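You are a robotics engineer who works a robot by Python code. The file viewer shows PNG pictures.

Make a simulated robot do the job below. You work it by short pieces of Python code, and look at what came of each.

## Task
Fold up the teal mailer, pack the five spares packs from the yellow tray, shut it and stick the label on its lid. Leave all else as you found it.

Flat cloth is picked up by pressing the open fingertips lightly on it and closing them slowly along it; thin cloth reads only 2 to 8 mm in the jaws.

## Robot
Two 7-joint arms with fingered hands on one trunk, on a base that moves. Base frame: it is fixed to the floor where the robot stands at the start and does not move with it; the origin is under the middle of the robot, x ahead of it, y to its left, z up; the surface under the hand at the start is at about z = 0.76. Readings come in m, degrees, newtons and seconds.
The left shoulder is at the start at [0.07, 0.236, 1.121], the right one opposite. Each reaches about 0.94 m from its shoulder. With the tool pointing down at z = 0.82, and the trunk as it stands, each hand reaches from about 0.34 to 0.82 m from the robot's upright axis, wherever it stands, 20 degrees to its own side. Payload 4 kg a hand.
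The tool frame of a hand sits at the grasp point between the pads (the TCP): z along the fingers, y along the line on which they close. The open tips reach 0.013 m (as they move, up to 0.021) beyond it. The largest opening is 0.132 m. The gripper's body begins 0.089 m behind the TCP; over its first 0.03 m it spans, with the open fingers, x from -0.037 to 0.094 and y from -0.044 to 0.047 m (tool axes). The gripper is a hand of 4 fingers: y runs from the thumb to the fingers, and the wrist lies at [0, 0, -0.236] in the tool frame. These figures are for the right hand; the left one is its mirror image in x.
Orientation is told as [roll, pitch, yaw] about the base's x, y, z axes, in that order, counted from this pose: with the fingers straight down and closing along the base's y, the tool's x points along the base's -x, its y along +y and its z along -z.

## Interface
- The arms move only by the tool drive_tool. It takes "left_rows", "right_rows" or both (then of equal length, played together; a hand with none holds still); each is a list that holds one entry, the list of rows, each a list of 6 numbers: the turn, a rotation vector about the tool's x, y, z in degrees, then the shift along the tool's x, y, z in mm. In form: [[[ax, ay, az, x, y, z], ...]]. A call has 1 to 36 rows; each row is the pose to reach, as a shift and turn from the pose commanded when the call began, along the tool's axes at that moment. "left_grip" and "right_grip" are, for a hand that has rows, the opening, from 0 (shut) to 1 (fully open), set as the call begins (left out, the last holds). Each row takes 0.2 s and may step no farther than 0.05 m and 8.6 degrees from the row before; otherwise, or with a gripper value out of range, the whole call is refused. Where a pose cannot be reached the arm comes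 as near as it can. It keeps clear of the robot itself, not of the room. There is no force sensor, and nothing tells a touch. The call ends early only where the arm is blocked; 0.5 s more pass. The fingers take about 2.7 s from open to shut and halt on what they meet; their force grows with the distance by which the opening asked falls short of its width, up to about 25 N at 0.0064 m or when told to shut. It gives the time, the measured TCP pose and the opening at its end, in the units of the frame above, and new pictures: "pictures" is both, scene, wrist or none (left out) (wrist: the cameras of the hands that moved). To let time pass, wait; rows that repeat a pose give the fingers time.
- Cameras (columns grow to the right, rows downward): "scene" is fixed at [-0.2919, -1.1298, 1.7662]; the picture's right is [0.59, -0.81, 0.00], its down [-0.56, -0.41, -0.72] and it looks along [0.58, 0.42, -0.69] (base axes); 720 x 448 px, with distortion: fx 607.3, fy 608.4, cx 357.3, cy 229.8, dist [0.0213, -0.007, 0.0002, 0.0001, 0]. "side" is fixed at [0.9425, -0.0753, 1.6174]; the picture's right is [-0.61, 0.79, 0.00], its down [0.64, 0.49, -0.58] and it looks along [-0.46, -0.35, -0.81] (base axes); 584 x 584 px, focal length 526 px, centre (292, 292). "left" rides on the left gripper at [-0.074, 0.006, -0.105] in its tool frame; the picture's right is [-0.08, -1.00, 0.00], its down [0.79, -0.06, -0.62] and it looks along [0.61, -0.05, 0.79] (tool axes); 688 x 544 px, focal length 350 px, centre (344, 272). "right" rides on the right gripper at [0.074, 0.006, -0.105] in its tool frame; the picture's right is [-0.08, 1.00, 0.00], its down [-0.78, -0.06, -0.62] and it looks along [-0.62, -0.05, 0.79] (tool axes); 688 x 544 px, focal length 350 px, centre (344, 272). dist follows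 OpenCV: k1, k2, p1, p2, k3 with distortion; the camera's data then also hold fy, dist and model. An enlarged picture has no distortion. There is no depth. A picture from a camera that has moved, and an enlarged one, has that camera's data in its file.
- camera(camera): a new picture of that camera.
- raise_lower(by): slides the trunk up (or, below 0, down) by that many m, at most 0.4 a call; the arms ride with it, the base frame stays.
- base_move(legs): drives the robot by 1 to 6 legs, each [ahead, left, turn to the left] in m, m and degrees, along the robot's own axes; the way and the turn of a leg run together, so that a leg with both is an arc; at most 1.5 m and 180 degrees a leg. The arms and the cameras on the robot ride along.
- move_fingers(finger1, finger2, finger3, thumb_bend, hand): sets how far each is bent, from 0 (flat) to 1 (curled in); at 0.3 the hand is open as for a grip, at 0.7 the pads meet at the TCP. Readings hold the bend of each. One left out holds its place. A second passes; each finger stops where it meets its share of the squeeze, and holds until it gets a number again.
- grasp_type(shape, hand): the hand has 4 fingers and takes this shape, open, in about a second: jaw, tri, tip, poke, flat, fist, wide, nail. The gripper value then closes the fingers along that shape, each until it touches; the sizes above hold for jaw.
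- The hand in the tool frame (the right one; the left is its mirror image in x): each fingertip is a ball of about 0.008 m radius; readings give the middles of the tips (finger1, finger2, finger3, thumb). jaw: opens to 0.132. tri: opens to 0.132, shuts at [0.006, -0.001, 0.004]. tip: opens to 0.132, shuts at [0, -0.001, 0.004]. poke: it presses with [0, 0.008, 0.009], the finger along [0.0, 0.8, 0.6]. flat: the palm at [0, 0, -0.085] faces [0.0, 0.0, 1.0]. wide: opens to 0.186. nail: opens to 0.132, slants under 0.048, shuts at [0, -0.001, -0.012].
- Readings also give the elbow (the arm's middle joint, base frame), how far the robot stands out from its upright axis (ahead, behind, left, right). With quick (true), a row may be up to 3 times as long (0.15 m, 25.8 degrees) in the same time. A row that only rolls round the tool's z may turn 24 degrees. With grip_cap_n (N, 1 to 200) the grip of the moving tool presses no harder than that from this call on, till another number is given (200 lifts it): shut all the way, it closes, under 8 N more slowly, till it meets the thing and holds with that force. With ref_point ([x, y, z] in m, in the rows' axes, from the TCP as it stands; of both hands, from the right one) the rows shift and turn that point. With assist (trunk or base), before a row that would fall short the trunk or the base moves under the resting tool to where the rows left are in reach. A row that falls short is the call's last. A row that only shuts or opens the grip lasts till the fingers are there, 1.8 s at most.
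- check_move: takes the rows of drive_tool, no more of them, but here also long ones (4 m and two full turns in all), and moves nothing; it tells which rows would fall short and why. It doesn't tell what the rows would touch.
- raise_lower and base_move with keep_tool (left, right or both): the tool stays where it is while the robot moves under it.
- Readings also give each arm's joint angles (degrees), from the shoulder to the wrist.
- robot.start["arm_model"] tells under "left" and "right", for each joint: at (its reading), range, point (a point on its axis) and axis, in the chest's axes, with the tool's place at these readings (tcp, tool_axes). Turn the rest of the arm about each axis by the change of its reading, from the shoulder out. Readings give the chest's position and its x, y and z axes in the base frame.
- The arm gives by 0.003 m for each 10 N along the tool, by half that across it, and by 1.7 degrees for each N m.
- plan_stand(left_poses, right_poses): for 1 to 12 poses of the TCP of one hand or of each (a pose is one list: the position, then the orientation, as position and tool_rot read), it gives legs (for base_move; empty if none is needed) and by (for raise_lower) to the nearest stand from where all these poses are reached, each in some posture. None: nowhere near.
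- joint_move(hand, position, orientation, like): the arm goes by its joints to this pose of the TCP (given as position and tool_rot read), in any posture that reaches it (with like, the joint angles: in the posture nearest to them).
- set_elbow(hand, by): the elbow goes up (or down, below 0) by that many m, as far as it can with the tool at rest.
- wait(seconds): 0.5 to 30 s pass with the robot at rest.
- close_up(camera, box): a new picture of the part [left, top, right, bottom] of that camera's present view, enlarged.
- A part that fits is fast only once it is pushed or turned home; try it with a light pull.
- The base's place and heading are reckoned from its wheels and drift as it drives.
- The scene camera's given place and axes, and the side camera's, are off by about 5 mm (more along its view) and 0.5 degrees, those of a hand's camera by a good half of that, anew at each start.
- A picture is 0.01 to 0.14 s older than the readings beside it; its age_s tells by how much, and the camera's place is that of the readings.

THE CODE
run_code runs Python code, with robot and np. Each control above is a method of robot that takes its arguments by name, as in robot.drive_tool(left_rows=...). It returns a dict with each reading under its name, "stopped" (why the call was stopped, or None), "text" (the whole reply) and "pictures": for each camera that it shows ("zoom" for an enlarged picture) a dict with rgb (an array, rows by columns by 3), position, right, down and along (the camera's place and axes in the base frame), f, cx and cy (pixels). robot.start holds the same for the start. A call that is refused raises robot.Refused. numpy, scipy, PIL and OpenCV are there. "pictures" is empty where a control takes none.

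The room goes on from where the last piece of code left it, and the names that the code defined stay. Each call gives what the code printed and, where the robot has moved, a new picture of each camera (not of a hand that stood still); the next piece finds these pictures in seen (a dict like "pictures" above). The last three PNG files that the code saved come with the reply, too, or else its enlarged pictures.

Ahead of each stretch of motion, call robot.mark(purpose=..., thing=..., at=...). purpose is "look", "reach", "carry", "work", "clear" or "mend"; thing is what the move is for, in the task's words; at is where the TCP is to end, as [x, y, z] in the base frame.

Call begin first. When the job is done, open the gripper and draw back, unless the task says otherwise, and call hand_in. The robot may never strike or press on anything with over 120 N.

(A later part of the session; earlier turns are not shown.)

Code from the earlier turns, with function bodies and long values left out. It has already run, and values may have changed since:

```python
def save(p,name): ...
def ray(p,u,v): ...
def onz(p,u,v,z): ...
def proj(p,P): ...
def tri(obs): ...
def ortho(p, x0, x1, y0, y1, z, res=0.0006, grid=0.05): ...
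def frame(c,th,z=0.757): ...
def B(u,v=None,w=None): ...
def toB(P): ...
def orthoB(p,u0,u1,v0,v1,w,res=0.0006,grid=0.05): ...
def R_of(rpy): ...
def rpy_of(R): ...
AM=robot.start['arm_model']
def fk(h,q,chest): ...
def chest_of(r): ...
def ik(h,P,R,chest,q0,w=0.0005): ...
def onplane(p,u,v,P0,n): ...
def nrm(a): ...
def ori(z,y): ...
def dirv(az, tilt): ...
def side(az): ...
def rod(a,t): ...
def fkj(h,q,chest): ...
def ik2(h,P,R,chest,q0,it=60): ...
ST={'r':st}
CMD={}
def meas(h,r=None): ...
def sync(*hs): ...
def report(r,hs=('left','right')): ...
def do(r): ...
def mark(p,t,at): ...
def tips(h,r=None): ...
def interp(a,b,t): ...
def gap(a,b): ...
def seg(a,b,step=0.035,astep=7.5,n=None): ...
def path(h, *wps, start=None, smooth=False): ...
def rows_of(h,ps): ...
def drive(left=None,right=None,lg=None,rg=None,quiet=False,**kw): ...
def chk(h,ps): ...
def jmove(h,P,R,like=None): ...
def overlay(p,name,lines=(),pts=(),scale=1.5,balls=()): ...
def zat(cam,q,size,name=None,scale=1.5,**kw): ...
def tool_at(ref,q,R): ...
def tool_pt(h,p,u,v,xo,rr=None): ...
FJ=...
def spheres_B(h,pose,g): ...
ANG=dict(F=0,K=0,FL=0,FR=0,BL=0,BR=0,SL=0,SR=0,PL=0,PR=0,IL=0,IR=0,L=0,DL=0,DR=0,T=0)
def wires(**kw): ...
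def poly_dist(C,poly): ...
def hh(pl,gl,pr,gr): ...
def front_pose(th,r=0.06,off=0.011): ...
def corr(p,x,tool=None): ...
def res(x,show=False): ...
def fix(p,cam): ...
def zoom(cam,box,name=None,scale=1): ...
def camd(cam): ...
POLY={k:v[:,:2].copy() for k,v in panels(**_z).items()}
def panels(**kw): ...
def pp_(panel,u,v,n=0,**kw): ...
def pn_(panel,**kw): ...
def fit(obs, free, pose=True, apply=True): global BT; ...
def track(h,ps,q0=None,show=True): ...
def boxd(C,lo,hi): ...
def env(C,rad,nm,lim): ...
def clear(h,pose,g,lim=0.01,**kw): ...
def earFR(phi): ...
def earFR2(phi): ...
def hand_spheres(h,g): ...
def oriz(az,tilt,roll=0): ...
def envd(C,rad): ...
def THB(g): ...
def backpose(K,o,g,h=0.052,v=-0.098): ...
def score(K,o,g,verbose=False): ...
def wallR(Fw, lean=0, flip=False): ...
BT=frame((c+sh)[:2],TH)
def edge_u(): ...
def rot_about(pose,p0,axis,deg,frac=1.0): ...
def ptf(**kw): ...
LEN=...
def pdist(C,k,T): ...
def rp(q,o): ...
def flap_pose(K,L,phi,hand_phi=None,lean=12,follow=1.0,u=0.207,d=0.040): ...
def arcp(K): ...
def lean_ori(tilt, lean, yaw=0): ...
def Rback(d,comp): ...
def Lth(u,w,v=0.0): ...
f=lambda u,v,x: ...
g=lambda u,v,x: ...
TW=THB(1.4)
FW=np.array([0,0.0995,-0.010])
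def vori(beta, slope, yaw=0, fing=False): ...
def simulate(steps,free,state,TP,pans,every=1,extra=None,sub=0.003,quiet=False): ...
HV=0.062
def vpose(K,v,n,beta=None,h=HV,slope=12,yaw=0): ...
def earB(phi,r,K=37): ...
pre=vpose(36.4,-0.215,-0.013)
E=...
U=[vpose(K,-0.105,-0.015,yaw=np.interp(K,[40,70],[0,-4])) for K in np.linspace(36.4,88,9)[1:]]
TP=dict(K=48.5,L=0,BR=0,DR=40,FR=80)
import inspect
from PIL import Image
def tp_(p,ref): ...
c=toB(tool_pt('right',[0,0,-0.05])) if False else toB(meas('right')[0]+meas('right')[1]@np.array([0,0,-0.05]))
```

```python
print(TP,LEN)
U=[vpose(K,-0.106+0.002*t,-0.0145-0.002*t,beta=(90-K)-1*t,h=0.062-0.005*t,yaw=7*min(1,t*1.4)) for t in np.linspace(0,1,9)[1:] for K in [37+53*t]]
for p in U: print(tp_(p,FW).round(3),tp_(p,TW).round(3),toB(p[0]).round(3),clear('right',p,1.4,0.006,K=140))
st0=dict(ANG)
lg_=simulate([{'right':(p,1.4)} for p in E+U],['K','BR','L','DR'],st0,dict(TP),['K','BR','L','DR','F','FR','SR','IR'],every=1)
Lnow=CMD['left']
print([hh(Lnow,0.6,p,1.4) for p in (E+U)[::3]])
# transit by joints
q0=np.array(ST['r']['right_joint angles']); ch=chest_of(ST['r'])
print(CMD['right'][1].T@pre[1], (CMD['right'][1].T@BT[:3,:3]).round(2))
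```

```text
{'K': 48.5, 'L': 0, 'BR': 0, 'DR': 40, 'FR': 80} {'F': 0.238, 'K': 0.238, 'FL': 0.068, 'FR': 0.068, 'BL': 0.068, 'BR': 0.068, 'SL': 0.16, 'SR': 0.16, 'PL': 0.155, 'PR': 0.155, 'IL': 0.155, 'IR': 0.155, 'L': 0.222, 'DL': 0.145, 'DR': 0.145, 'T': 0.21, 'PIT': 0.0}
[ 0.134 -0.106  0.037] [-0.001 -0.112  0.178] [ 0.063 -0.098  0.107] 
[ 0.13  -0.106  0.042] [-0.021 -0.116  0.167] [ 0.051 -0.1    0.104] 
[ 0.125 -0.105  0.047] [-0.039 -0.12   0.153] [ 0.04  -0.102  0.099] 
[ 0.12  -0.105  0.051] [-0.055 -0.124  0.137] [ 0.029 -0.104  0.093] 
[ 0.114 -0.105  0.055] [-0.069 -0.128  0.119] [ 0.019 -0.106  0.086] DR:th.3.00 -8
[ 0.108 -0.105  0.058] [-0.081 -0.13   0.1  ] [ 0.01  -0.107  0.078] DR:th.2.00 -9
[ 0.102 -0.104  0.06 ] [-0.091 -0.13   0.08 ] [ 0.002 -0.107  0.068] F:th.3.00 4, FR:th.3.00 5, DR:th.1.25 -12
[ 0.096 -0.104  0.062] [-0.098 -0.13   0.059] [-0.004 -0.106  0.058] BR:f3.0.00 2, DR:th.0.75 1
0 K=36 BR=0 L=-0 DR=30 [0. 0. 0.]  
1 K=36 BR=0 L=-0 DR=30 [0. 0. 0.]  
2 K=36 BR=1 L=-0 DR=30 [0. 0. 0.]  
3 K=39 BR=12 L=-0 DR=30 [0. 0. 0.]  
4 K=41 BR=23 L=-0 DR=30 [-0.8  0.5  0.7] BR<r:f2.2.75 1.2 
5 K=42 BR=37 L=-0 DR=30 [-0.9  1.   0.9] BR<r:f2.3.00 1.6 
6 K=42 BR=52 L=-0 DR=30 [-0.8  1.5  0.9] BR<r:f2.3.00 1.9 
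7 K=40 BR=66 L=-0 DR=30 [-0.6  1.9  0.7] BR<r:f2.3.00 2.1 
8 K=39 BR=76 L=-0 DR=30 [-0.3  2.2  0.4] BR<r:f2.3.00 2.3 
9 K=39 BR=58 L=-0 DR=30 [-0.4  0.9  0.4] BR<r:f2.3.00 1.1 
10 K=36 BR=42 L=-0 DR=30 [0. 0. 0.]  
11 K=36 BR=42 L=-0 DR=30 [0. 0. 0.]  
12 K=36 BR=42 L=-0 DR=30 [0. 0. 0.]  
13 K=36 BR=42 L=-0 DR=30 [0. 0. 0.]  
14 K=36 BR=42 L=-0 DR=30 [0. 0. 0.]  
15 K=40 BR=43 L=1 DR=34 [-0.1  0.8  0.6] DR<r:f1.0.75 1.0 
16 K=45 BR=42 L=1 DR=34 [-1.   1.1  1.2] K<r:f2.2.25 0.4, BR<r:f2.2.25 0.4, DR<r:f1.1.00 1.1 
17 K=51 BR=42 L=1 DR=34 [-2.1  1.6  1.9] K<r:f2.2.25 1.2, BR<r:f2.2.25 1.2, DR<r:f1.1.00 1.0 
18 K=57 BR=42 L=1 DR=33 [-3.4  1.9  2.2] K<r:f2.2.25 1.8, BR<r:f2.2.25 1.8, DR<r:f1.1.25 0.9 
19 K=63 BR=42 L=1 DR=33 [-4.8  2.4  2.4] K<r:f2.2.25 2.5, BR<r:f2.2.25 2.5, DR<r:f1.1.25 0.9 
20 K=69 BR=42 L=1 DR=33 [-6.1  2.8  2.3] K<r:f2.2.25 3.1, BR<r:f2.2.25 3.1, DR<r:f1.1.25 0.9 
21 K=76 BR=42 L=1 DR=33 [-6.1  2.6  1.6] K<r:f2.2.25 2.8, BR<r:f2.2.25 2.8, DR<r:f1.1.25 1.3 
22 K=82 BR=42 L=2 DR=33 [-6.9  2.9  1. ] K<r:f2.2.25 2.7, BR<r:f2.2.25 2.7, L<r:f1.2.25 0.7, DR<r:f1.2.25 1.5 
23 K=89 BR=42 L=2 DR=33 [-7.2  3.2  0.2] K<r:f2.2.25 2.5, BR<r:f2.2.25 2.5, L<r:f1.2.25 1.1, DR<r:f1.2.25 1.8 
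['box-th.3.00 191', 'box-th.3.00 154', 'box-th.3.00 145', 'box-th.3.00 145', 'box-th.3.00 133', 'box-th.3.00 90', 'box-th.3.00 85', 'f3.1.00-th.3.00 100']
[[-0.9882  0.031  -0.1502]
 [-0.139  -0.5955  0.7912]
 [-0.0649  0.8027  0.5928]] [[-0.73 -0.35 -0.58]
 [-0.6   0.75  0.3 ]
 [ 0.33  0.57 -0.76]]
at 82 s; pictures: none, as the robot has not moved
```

```python
E=[earB(*a) for a in [(0,0.062),(14,0.060),(28,0.058),(43,0.057),(58,0.056),(73,0.055),(88,0.054),(103,0.053),(114,0.052),(92,0.056),(70,0.058),(48,0.058),(26,0.052),(8,0.036)]]
E+=[vpose(37,-0.136,-0.012),vpose(37,-0.120,-0.0135),vpose(37,-0.106,-0.0145)]
U=[vpose(K,-0.106+0.002*t,-0.0145-0.001*t,beta=(90-K)-1*t,h=0.062-0.005*t,yaw=9*min(1,t*1.4)) for t in np.linspace(0,1,9)[1:] for K in [37+53*t]]
pre=vpose(36.4,-0.205,-0.013)
tr=track('right',[pre]*3,q0=[30,50,-50,100,-30,-30,142]); qpre=tr[-1][0]
q0=np.array(ST['r']['right_joint angles']); ch=chest_of(ST['r'])
for t in np.linspace(0,1,9):
    P,R,_,_=fkj('right',q0+(qpre-q0)*t,ch); print(round(t,2),toB(P).round(3),tp_((P,R),FW).round(3),tp_((P,R),TW).round(3),(R[:,2]@BT[:3,:3]).round(2),clear('right',(P,R),1.4,0.02))
lg_=simulate([{'right':(p,1.4)} for p in [pre]+E+U],['K','BR','L','DR'],st0,dict(TP),['K','BR','L','DR','F','FR','SR','IR'],every=1)
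```

```text
right max err 0.0 min margin 9 end q [ 57.  41. -86.  48. -69.  77. 134.] elbow [-0.11 -0.45  0.36]
0.0 [ 0.099 -0.155  0.17 ] [ 0.036 -0.086  0.207] [ 0.152 -0.233  0.15 ] [ 0.33  0.57 -0.76] 
0.12 [ 0.082 -0.146  0.136] [ 0.049 -0.078  0.201] [ 0.11  -0.226  0.09 ] [ 0.16  0.64 -0.75] 
0.25 [ 0.065 -0.141  0.112] [ 0.071 -0.078  0.189] [ 0.06  -0.217  0.052] [ 0.01  0.71 -0.71] 
0.38 [ 0.051 -0.14   0.096] [ 0.095 -0.087  0.168] [ 0.01  -0.207  0.04 ] [-0.12  0.77 -0.63] 
0.5 [ 0.041 -0.142  0.087] [ 0.118 -0.103  0.138] [-0.028 -0.199  0.05 ] [-0.21  0.82 -0.53] 
0.62 [ 0.038 -0.149  0.086] [ 0.134 -0.124  0.104] [-0.048 -0.192  0.077] [-0.25  0.87 -0.42] DR:f3.2.75 3
0.75 [ 0.043 -0.16   0.089] [ 0.141 -0.15   0.071] [-0.045 -0.19   0.114] [-0.26  0.91 -0.31] BR:f3.3.00 -4, DR:f2.3.00 2
0.88 [ 0.056 -0.176  0.097] [ 0.141 -0.177  0.045] [-0.021 -0.195  0.153] [-0.23  0.95 -0.21] BR:f3.2.50 -2, table:f3.3.00 14
1.0 [ 0.076 -0.195  0.11 ] [ 0.137 -0.205  0.031] [ 0.021 -0.207  0.189] [-0.17  0.98 -0.12] BR:f2.3.00 10, table:f3.3.00 6
0 K=36 BR=0 L=-0 DR=30 [0. 0. 0.]  
1 K=37 BR=4 L=-0 DR=30 [0. 0. 0.]  
2 K=38 BR=14 L=-0 DR=30 [-0.4  0.3  0.5] BR<r:f3.2.50 0.7 
3 K=41 BR=24 L=-0 DR=30 [-0.7  0.5  0.8] BR<r:f2.2.75 1.2 
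4 K=43 BR=37 L=-0 DR=30 [-0.9  1.   1. ] BR<r:f2.3.00 1.7 
5 K=42 BR=53 L=-0 DR=30 [-0.8  1.6  0.9] BR<r:f2.3.00 2.0 
6 K=40 BR=70 L=-0 DR=30 [-0.5  2.2  0.6] BR<r:f2.3.00 2.3 
7 K=37 BR=86 L=-0 DR=30 [-0.1  2.5  0.1] BR<r:f2.3.00 2.5 
8 K=34 BR=101 L=-0 DR=30 [ 0.3  2.6 -0.4] BR<r:f2.3.00 2.7 
9 K=32 BR=110 L=-0 DR=30 [ 0.5  2.6 -0.8] BR<r:f2.3.00 2.8 
10 K=36 BR=91 L=-0 DR=30 [ 0.   1.5 -0. ] BR<r:f2.3.00 1.5 
11 K=36 BR=69 L=-0 DR=30 [0. 0. 0.]  
12 K=36 BR=59 L=-0 DR=30 [0. 0. 0.]  
13 K=36 BR=59 L=-0 DR=30 [0. 0. 0.]  
14 K=36 BR=59 L=-0 DR=30 [0. 0. 0.]  
15 K=36 BR=59 L=-0 DR=30 [0. 0. 0.]  
16 K=36 BR=59 L=-0 DR=30 [0. 0. 0.]  
17 K=40 BR=59 L=1 DR=33 [-0.3  0.5  0.5] DR<r:f1.1.00 0.8 
18 K=45 BR=59 L=1 DR=34 [-1.   1.1  1.2] K<r:f2.2.25 0.5, BR<r:f2.2.25 0.5, DR<r:f1.1.00 1.0 
19 K=51 BR=59 L=1 DR=33 [-2.2  1.5  1.9] K<r:f2.2.25 1.2, BR<r:f2.2.25 1.2, DR<r:f1.1.00 0.8 
20 K=57 BR=59 L=1 DR=33 [-3.5  1.9  2.2] K<r:f2.2.25 1.9, BR<r:f2.2.25 1.9, DR<r:f1.1.25 0.7 
21 K=63 BR=59 L=1 DR=32 [-4.8  2.4  2.4] K<r:f2.2.25 2.6, BR<r:f2.2.25 2.6, DR<r:f1.1.25 0.6 
22 K=69 BR=59 L=1 DR=31 [-6.   2.5  2.2] K<r:f2.2.25 2.8, BR<r:f2.2.25 2.8, L<r:f1.2.50 0.5, DR<r:f1.2.50 0.9 
23 K=76 BR=59 L=2 DR=30 [-6.3  2.1  1.5] K<r:f2.2.25 2.3, BR<r:f2.2.25 2.3, L<r:f1.2.50 1.0, DR<r:f1.2.50 1.2 
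24 K=82 BR=59 L=2 DR=31 [-6.8  2.2  0.8] K<r:f2.2.25 2.3, BR<r:f2.2.25 2.3, L<r:f1.2.50 1.0, DR<r:f1.2.50 1.5 
25 K=89 BR=59 L=2 DR=31 [-7.1  2.4  0. ] K<r:f2.2.25 2.3, BR<r:f2.2.25 2.3, L<r:f1.2.50 1.3, DR<r:f1.2.25 1.7
at 82 s; pictures: none, as the robot has not moved
```

```python
TRs=[]
for t in np.linspace(0,1,25)[1:]:
    P,R,_,_=fkj('right',q0+(qpre-q0)*t,ch); Pe,Re,_,_=fkj('right',q0,ch)
    P=P+(1-t)*(CMD['right'][0]-Pe)+BT[:3,:3]@np.array([0,-0.034,0.008])*np.sin(np.pi*t**1.5)
    TRs.append((P,R))
TRs[-1]=pre
print([tuple(np.round(gap(a,b),3)) for a,b in zip([CMD['right']]+TRs,TRs)])
for p in TRs[::2]: print(toB(p[0]).round(3),clear('right',p,1.4,0.015))
full=TRs+E[:9]
print([round(gap(a,b)[0],3) for a,b in zip(TRs[-1:]+E+U,E+U)],[round(gap(a,b)[1],1) for a,b in zip(TRs[-1:]+E+U,E+U)])
chk('right',TRs+E+U)
```

```text
[(np.float64(0.013), np.float64(7.868)), (np.float64(0.012), np.float64(8.02)), (np.float64(0.011), np.float64(8.037)), (np.float64(0.01), np.float64(8.05)), (np.float64(0.009), np.float64(8.059)), (np.float64(0.009), np.float64(8.065)), (np.float64(0.008), np.float64(8.067)), (np.float64(0.007), np.float64(8.064)), (np.float64(0.006), np.float64(8.056)), (np.float64(0.006), np.float64(8.042)), (np.float64(0.005), np.float64(8.023)), (np.float64(0.005), np.float64(7.998)), (np.float64(0.004), np.float64(7.966)), (np.float64(0.004), np.float64(7.927)), (np.float64(0.003), np.float64(7.881)), (np.float64(0.003), np.float64(7.828)), (np.float64(0.003), np.float64(7.766)), (np.float64(0.003), np.float64(7.695)), (np.float64(0.004), np.float64(7.616)), (np.float64(0.005), np.float64(7.528)), (np.float64(0.006), np.float64(7.432)), (np.float64(0.006), np.float64(7.325)), (np.float64(0.007), np.float64(7.21)), (np.float64(0.008), np.float64(7.086))]
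[ 0.096 -0.153  0.155] 
[ 0.084 -0.152  0.134] 
[ 0.073 -0.153  0.119] 
[ 0.062 -0.157  0.107] 
[ 0.052 -0.163  0.099] 
[ 0.045 -0.17   0.094] 
[ 0.041 -0.177  0.092] 
[ 0.039 -0.184  0.092] DR:f3.3.00 12
[ 0.042 -0.189  0.094] 
[ 0.047 -0.192  0.097] BR:f3.3.00 4
[ 0.057 -0.194  0.101] BR:f3.3.00 5
[ 0.069 -0.195  0.107] BR:f2.3.00 8, table:f3.3.00 8
[np.float64(0.025), np.float64(0.015), np.float64(0.014), np.float64(0.015), np.float64(0.015), np.float64(0.015), np.float64(0.014), np.float64(0.014), np.float64(0.01), np.float64(0.021), np.float64(0.022), np.float64(0.022), np.float64(0.023), np.float64(0.023), np.float64(0.02), np.float64(0.016), np.float64(0.014), np.float64(0.013), np.float64(0.013), np.float64(0.013), np.float64(0.013), np.float64(0.013), np.float64(0.012), np.float64(0.012), np.float64(0.012)] [np.float64(0.6), np.float64(0.0), np.float64(0.0), np.float64(0.0), np.float64(0.0), np.float64(0.0), np.float64(0.0), np.float64(0.0), np.float64(0.0), np.float64(0.0), np.float64(0.0), np.float64(0.0), np.float64(0.0), np.float64(0.0), np.float64(0.0), np.float64(0.0), np.float64(0.0), np.float64(6.9), np.float64(6.9), np.float64(6.9), np.float64(6.9), np.float64(6.9), np.float64(6.8), np.float64(6.7), np.float64(6.8)]
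every row is in reach
right fingertips at the last pose, as now bent (base frame): [[0.458, -0.382, 0.842], [0.457, -0.386, 0.82], [0.457, -0.391, 0.797], [0.259, -0.356, 0.816]]
at 82 s; pictures: scene, side
```

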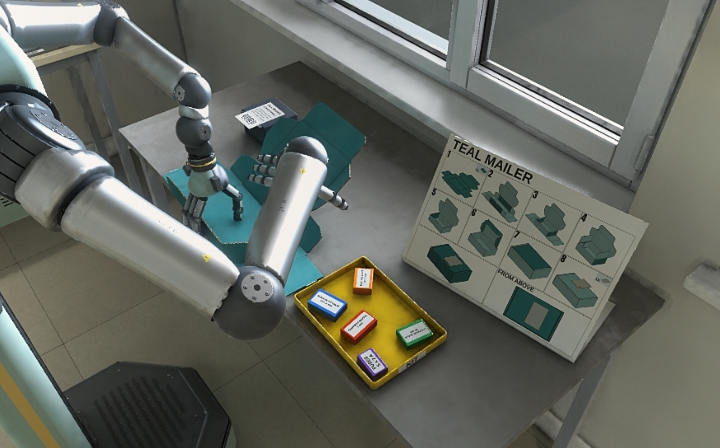

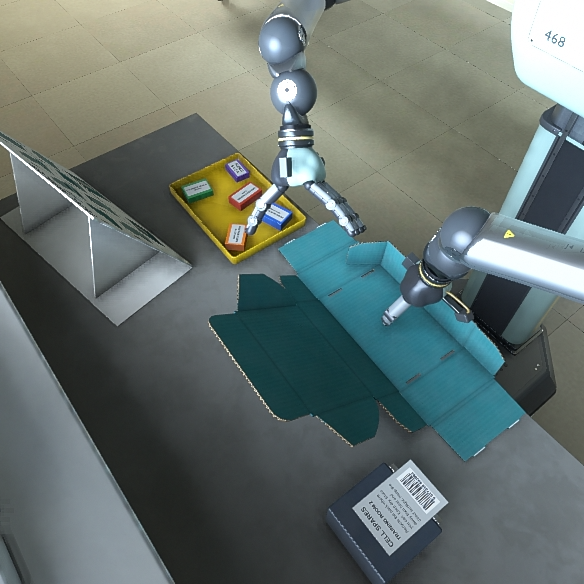

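```python
TRs=[(P+BT[:3,:3]@np.array([0,-0.006,0])*((i+1)/24)**2,R) for i,(P,R) in enumerate(TRs)]
mark('reach','back right ear of the teal mailer',TRs[-1][0])
drive(right=TRs)
print(tips('right').round(3))
z=zat('side',(0.13,-0.17,0.04),200,'/tmp/a1.png',1.3,lines=wires(),balls=tips('right'))
z=zat('scene',(0.13,-0.17,0.04),200,'/tmp/a2.png',1.3,lines=wires(),balls=tips('right'))
```

```text
right B=[ 0.0768 -0.2006  0.1108] w=0.1858 q=[ 56  42 -86  49 -69  76 134] err(mm)=[0.7 0.6 0.6] 0.2deg
[[ 0.156 -0.208  0.044]
 [ 0.139 -0.213  0.03 ]
 [ 0.122 -0.218  0.017]
 [ 0.018 -0.218  0.195]]
at 88 s; pictures: scene, right, side, a1.png, a2.png
```

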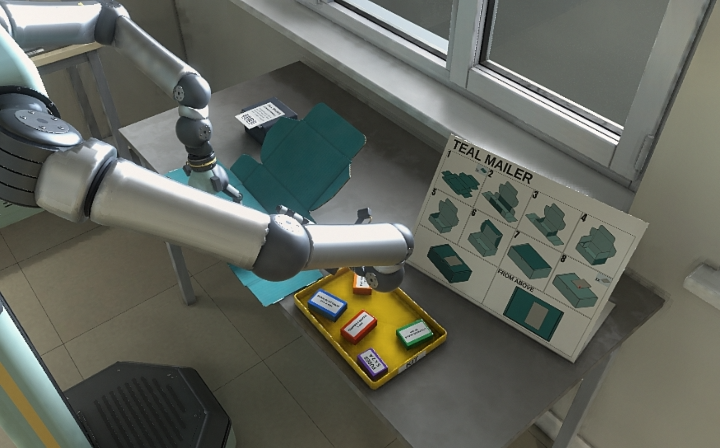

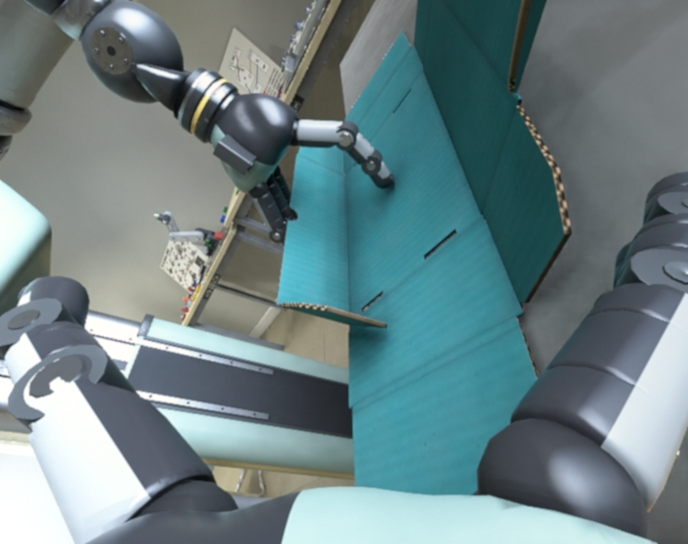

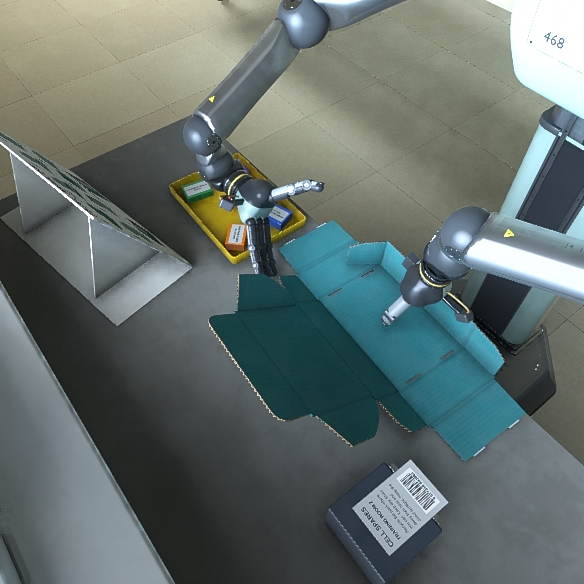

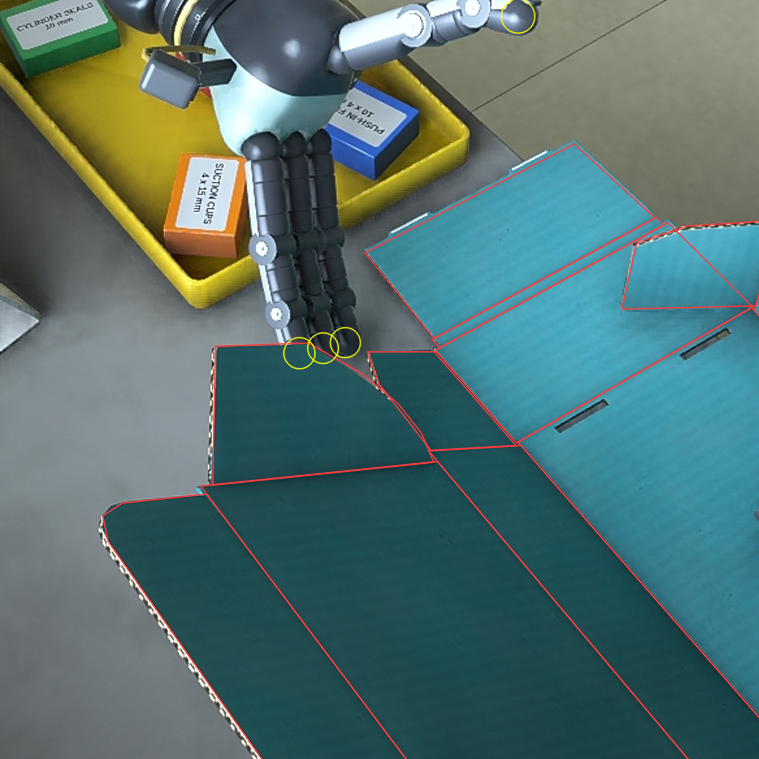

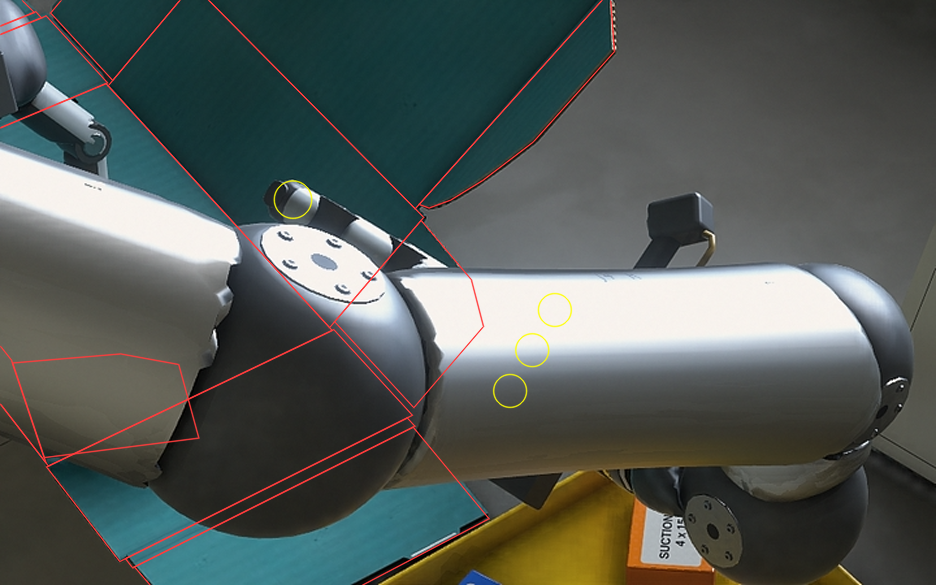

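```python
mark('work','fold the back right ear of the teal mailer in',E[-1][0])
drive(right=E)
print(tips('right').round(3))
ANG['BR']=58; ANG['K']=40
z=zat('side',(0.08,-0.12,0.04),240,'/tmp/a1.png',1.3,lines=wires(),balls=tips('right'))
p=camd('right'); overlay(p,'/tmp/a2.png',lines=wires(),scale=1.4);
```

```text
right B=[ 0.0761 -0.0957  0.108 ] w=0.1858 q=[ 43  37 -59  60 -68  54 145] err(mm)=[ 0.2  0.5 -0.9] 0.2deg
[[ 0.158 -0.103  0.041]
 [ 0.139 -0.108  0.028]
 [ 0.122 -0.113  0.014]
 [ 0.017 -0.112  0.192]]
at 92 s; pictures: scene, right, side, a1.png, a2.png
```

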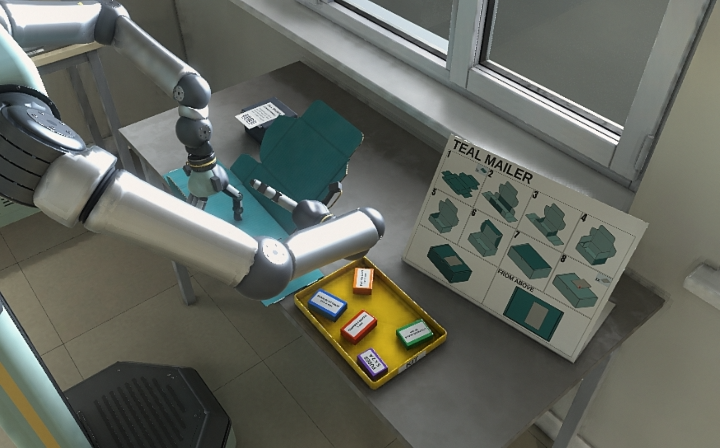

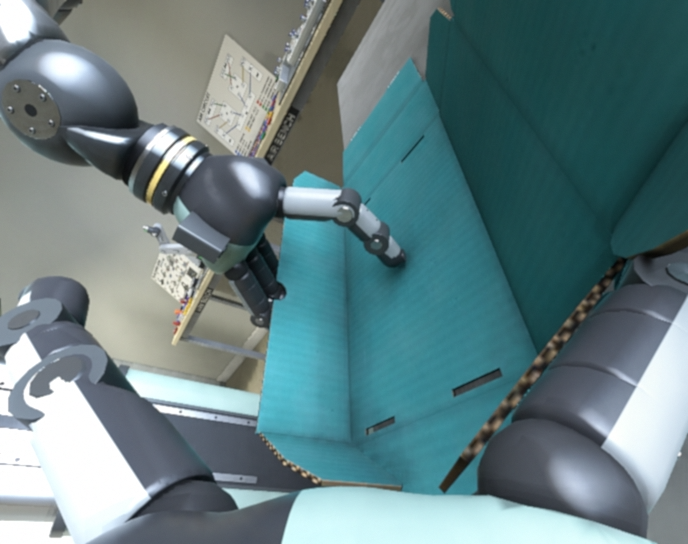

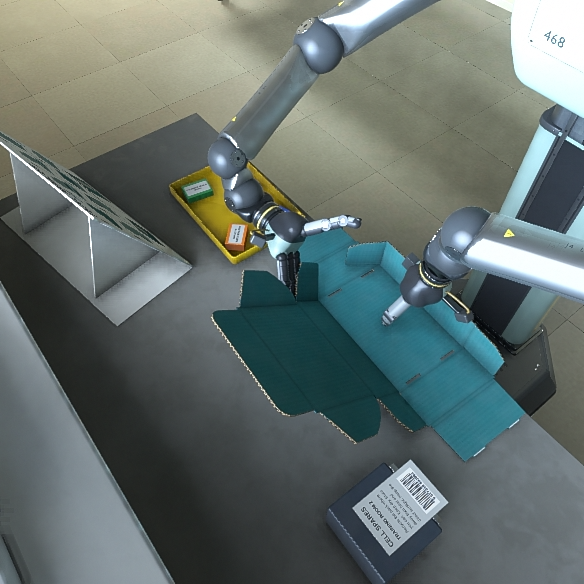

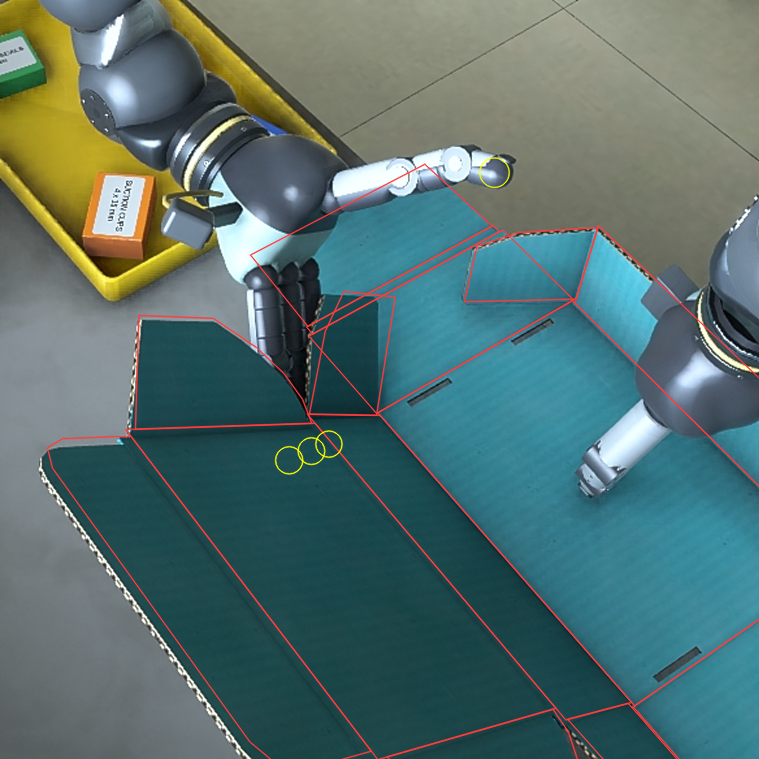

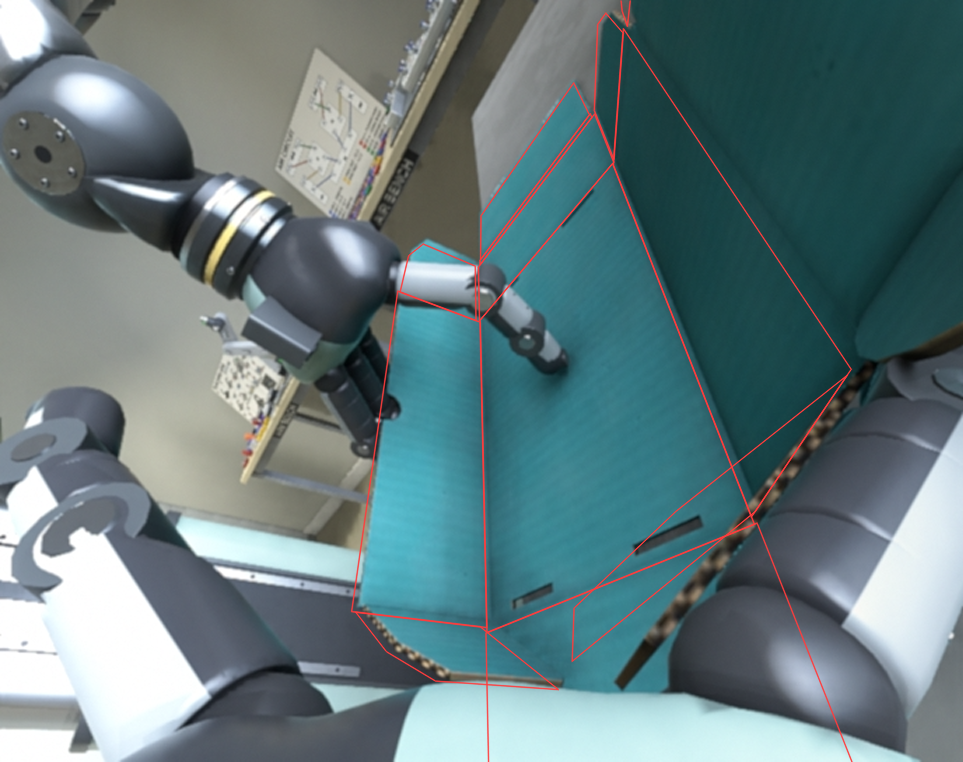

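```python
fit([(z,1.3,'BR',(0.084,-0.194),(378,297)),(p,1.4,'BR',(0.084,-0.194),(617,683)),(z,1.3,'K',(0.154,-0.119),(310,414)),(z,1.3,'T',(0.309,-0.106),(130,434))],['BR','K','L'],pose=False)
mark('work','stand the back wall of the teal mailer up',U[-1][0])
drive(right=U)
print(tips('right').round(3)); print(tips('left').round(3))
ANG['K']=88
z=zat('scene',(0.0,-0.03,0.08),260,'/tmp/a1.png',1.4,lines=wires(),balls=tips('right'))
z2=zat('side',(0.0,-0.03,0.08),300,'/tmp/a3.png',1.4,lines=wires(),balls=tips('right'))
p=camd('right'); overlay(p,'/tmp/a2.png',lines=wires(),scale=1.4);
```

```text
shift [0. 0. 0.] {'BR': np.float64(49.1), 'K': np.float64(39.5), 'L': np.float64(-1.1)} res [1.1 5.7 2.  0.9]
right B=[-0.0052 -0.1095  0.0573] w=0.1855 q=[ 33  49 -65  80 -46  48 101] err(mm)=[-0.2  0.4 -0.9] 0.3deg
[[ 0.095 -0.101  0.084]
 [ 0.097 -0.106  0.061]
 [ 0.099 -0.111  0.04 ]
 [-0.104 -0.142  0.059]]
[[-0.106  0.013  0.017]
 [-0.084 -0.007  0.021]
 [-0.103 -0.032  0.027]
 [ 0.01   0.001  0.018]]
at 94 s; pictures: scene, right, side, a1.png, a3.png, a2.png
```

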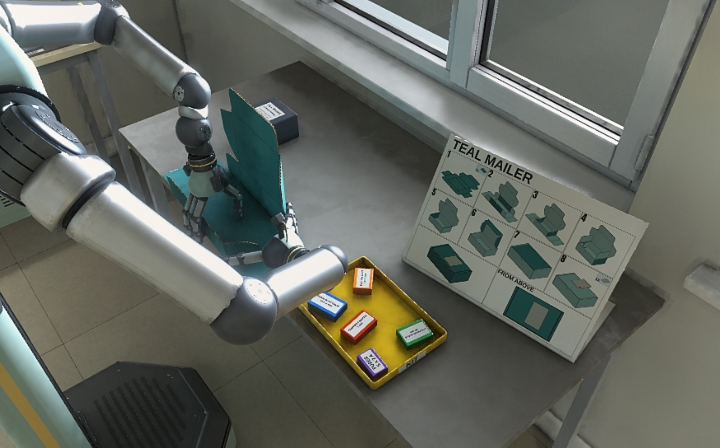

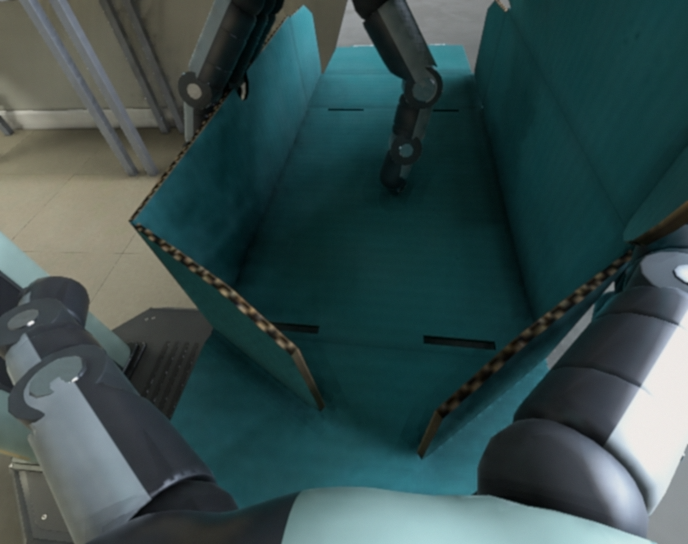

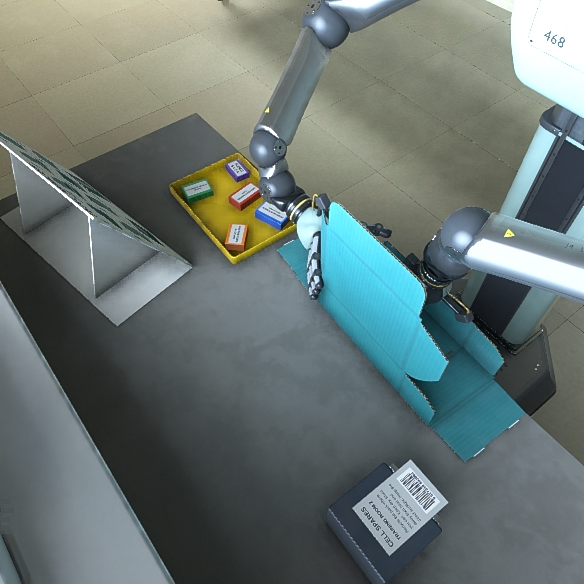

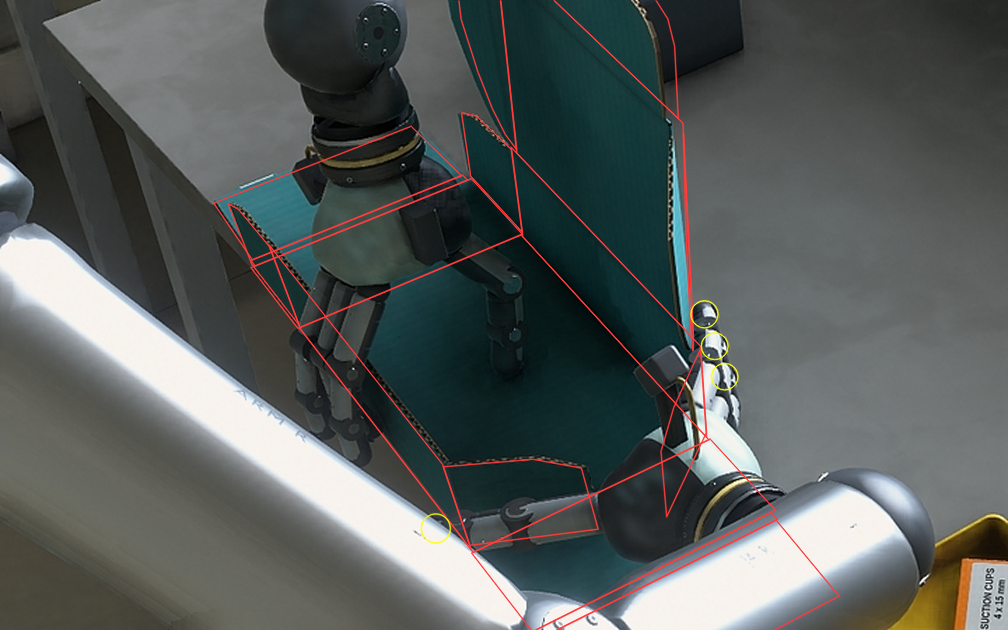

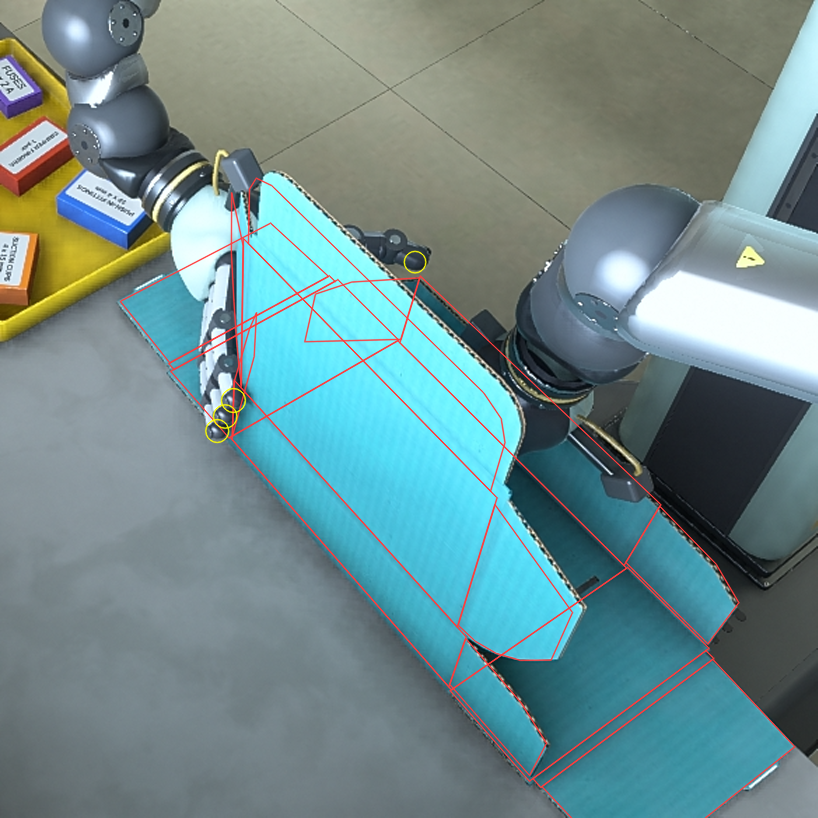

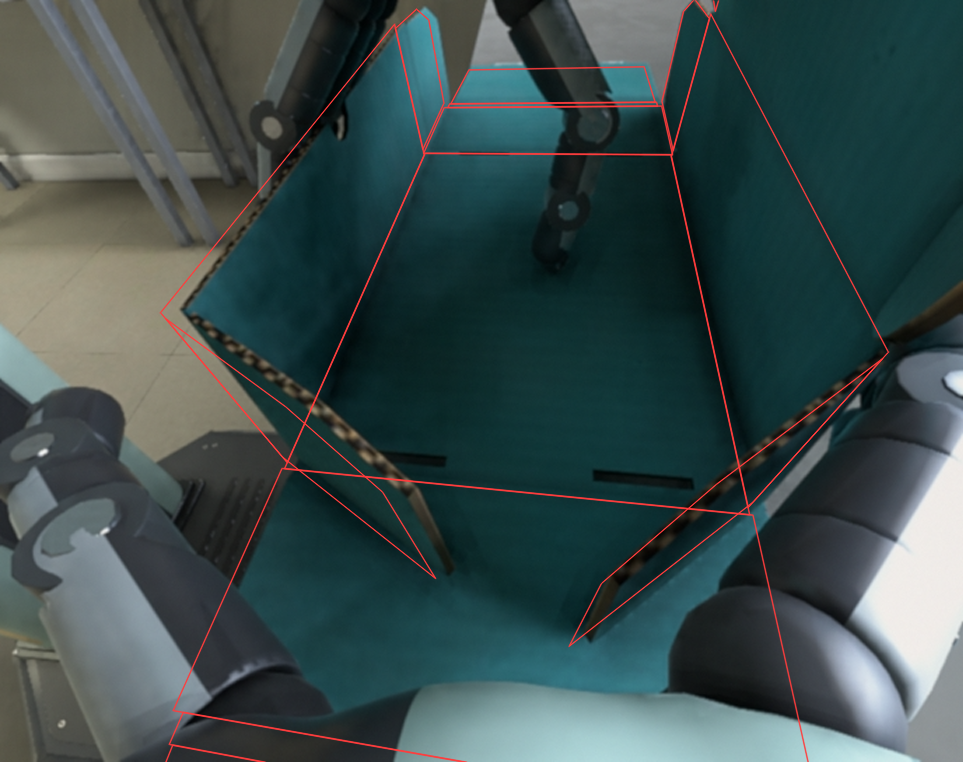

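```python
print(ST['r']['right_fingertips'],ST['r']['right_bend'])
V1=[vpose(90,-0.1035,-0.0155-0.003*t,beta=-1,h=0.057,yaw=9-10*t) for t in (0.34,0.67,1.0)]
TW2=np.array(ST['r']['right_fingertips'][3])
for p in V1: print(tp_(p,FW).round(4),tp_(p,TW2).round(4))
mark('reach','front and back walls of the teal mailer',V1[-1][0])
drive(right=V1)
print(tips('right').round(4))
p=camd('right'); overlay(p,'/tmp/a2.png',lines=wires(),scale=1.4);
z=zat('scene',(-0.02,-0.1,0.06),160,'/tmp/a1.png',1.4,lines=wires(),balls=tips('right'))
```

```text
[[0.023, 0.101, -0.0119], [-0.0003, 0.1017, -0.0124], [-0.0228, 0.1024, -0.0132], [-0.0003, -0.1027, -0.017]] [0.03, 0.02, 0.01, 0.0]
[ 0.0957 -0.1035  0.062 ] [-0.1048 -0.1301  0.0597]
[ 0.0967 -0.1035  0.062 ] [-0.105  -0.1185  0.0596]
[ 0.0977 -0.1035  0.062 ] [-0.1046 -0.1069  0.0596]
right B=[-0.0015 -0.0941  0.0582] w=0.1861 q=[ 21  51 -56  89 -35  39 110] err(mm)=[ 0.1 -2.1  0. ] 0.2deg
[[ 0.1017 -0.1056  0.0846]
 [ 0.1016 -0.1089  0.0626]
 [ 0.1009 -0.1138  0.0402]
 [-0.1045 -0.1087  0.0599]]
at 95 s; pictures: scene, right, side, a2.png, a1.png
```

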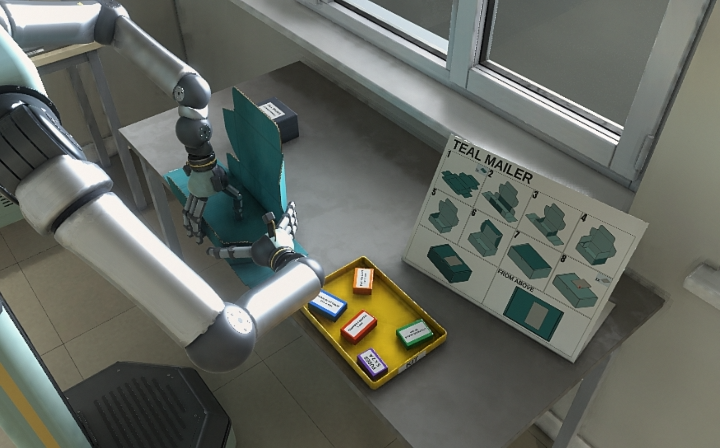

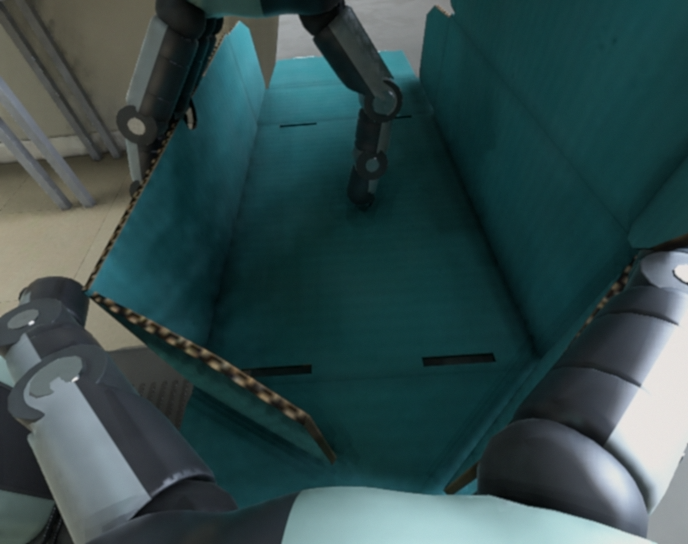

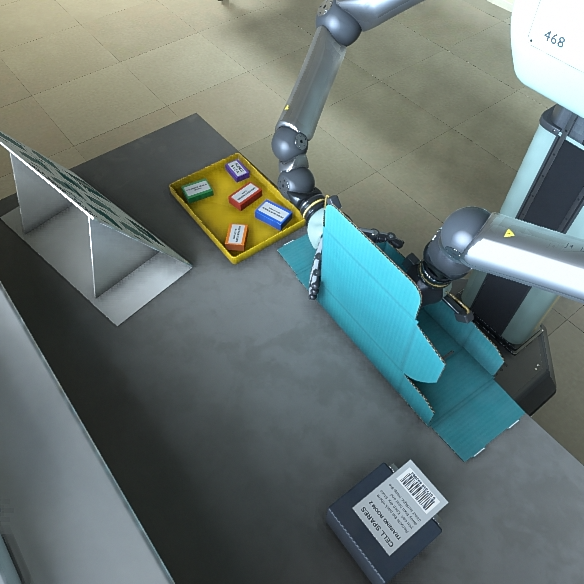

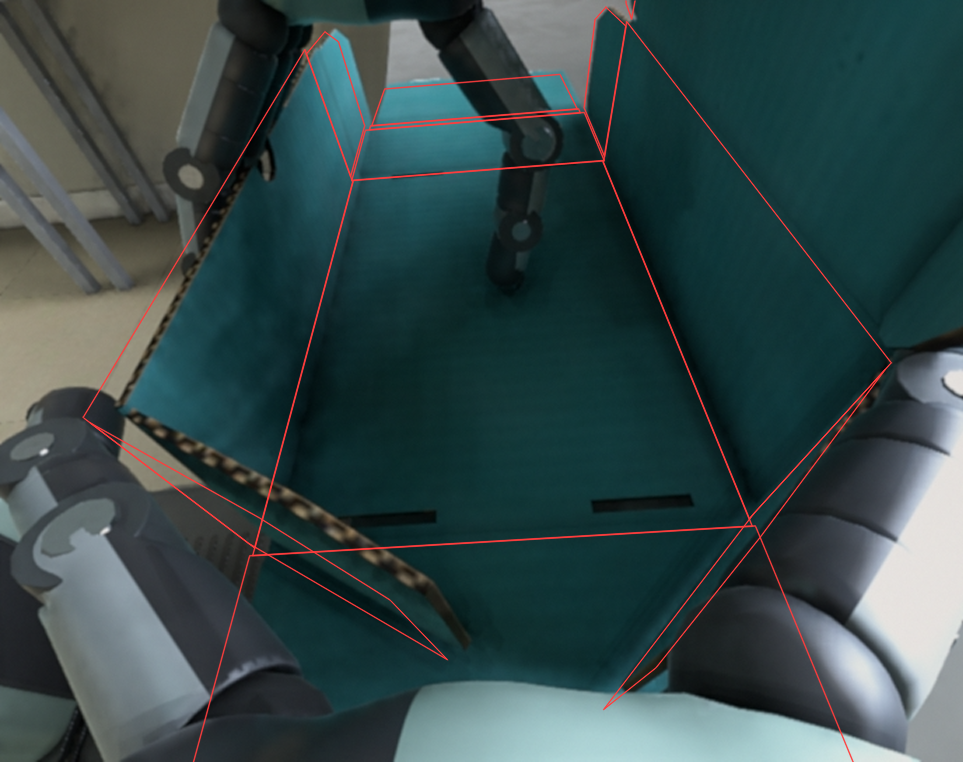

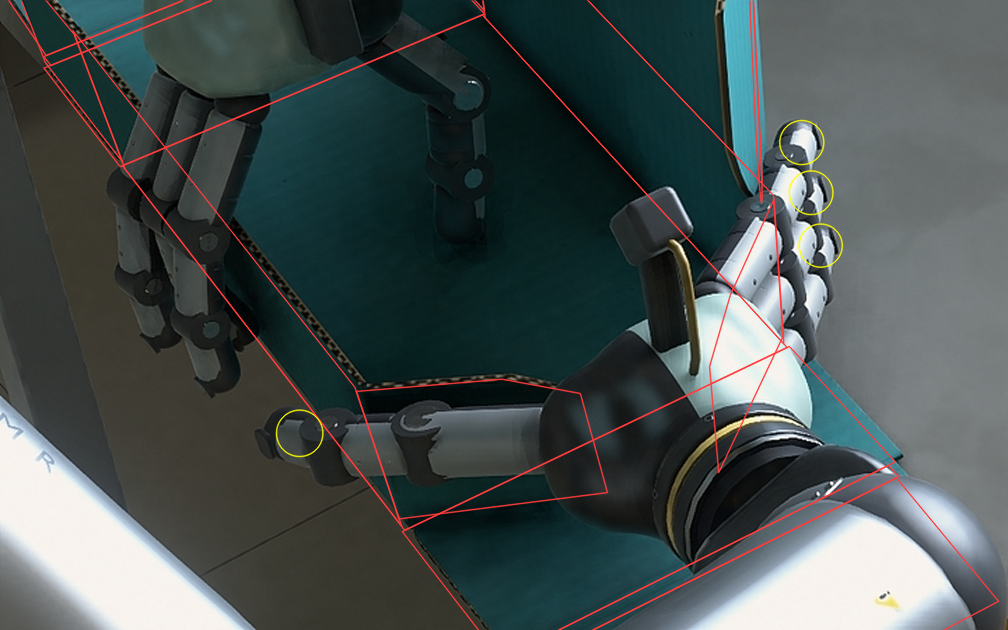

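```python
PV=(CMD['right'][0]+BT[:3,:3]@np.array([0.002,0.0,0]),CMD['right'][1])
mark('work','hold the front and back walls of the teal mailer upright',PV[0])
drive(right=[PV]*2,rg=0.92)
print(tips('right').round(4),ST['r']['right_bend'],ST['r']['right_fingertips'])
p=camd('right'); overlay(p,'/tmp/a2.png',scale=1.6);
z=zat('scene',(-0.0,-0.0,0.06),240,'/tmp/a1.png',1.5)
z2=zat('side',(0.0,0.1,0.06),240,'/tmp/a3.png',1.5)
```

```text
right B=[-0.0003 -0.0942  0.0585] w=0.1788 q=[ 21  51 -55  89 -35  39 110] err(mm)=[-0.7 -2.2  0.3] 0.3deg
[[ 0.0989 -0.1023  0.0847]
 [ 0.1007 -0.1072  0.0622]
 [ 0.0974 -0.1101  0.0395]
 [-0.097  -0.1019  0.059 ]] [0.05, 0.04, 0.06, 0.0] [[0.0228, 0.0997, -0.0107], [-0.0002, 0.1013, -0.0108], [-0.023, 0.0977, -0.0091], [0.0001, -0.0965, -0.0101]]
at 96 s; pictures: scene, right, side, a2.png, a1.png, a3.png
```

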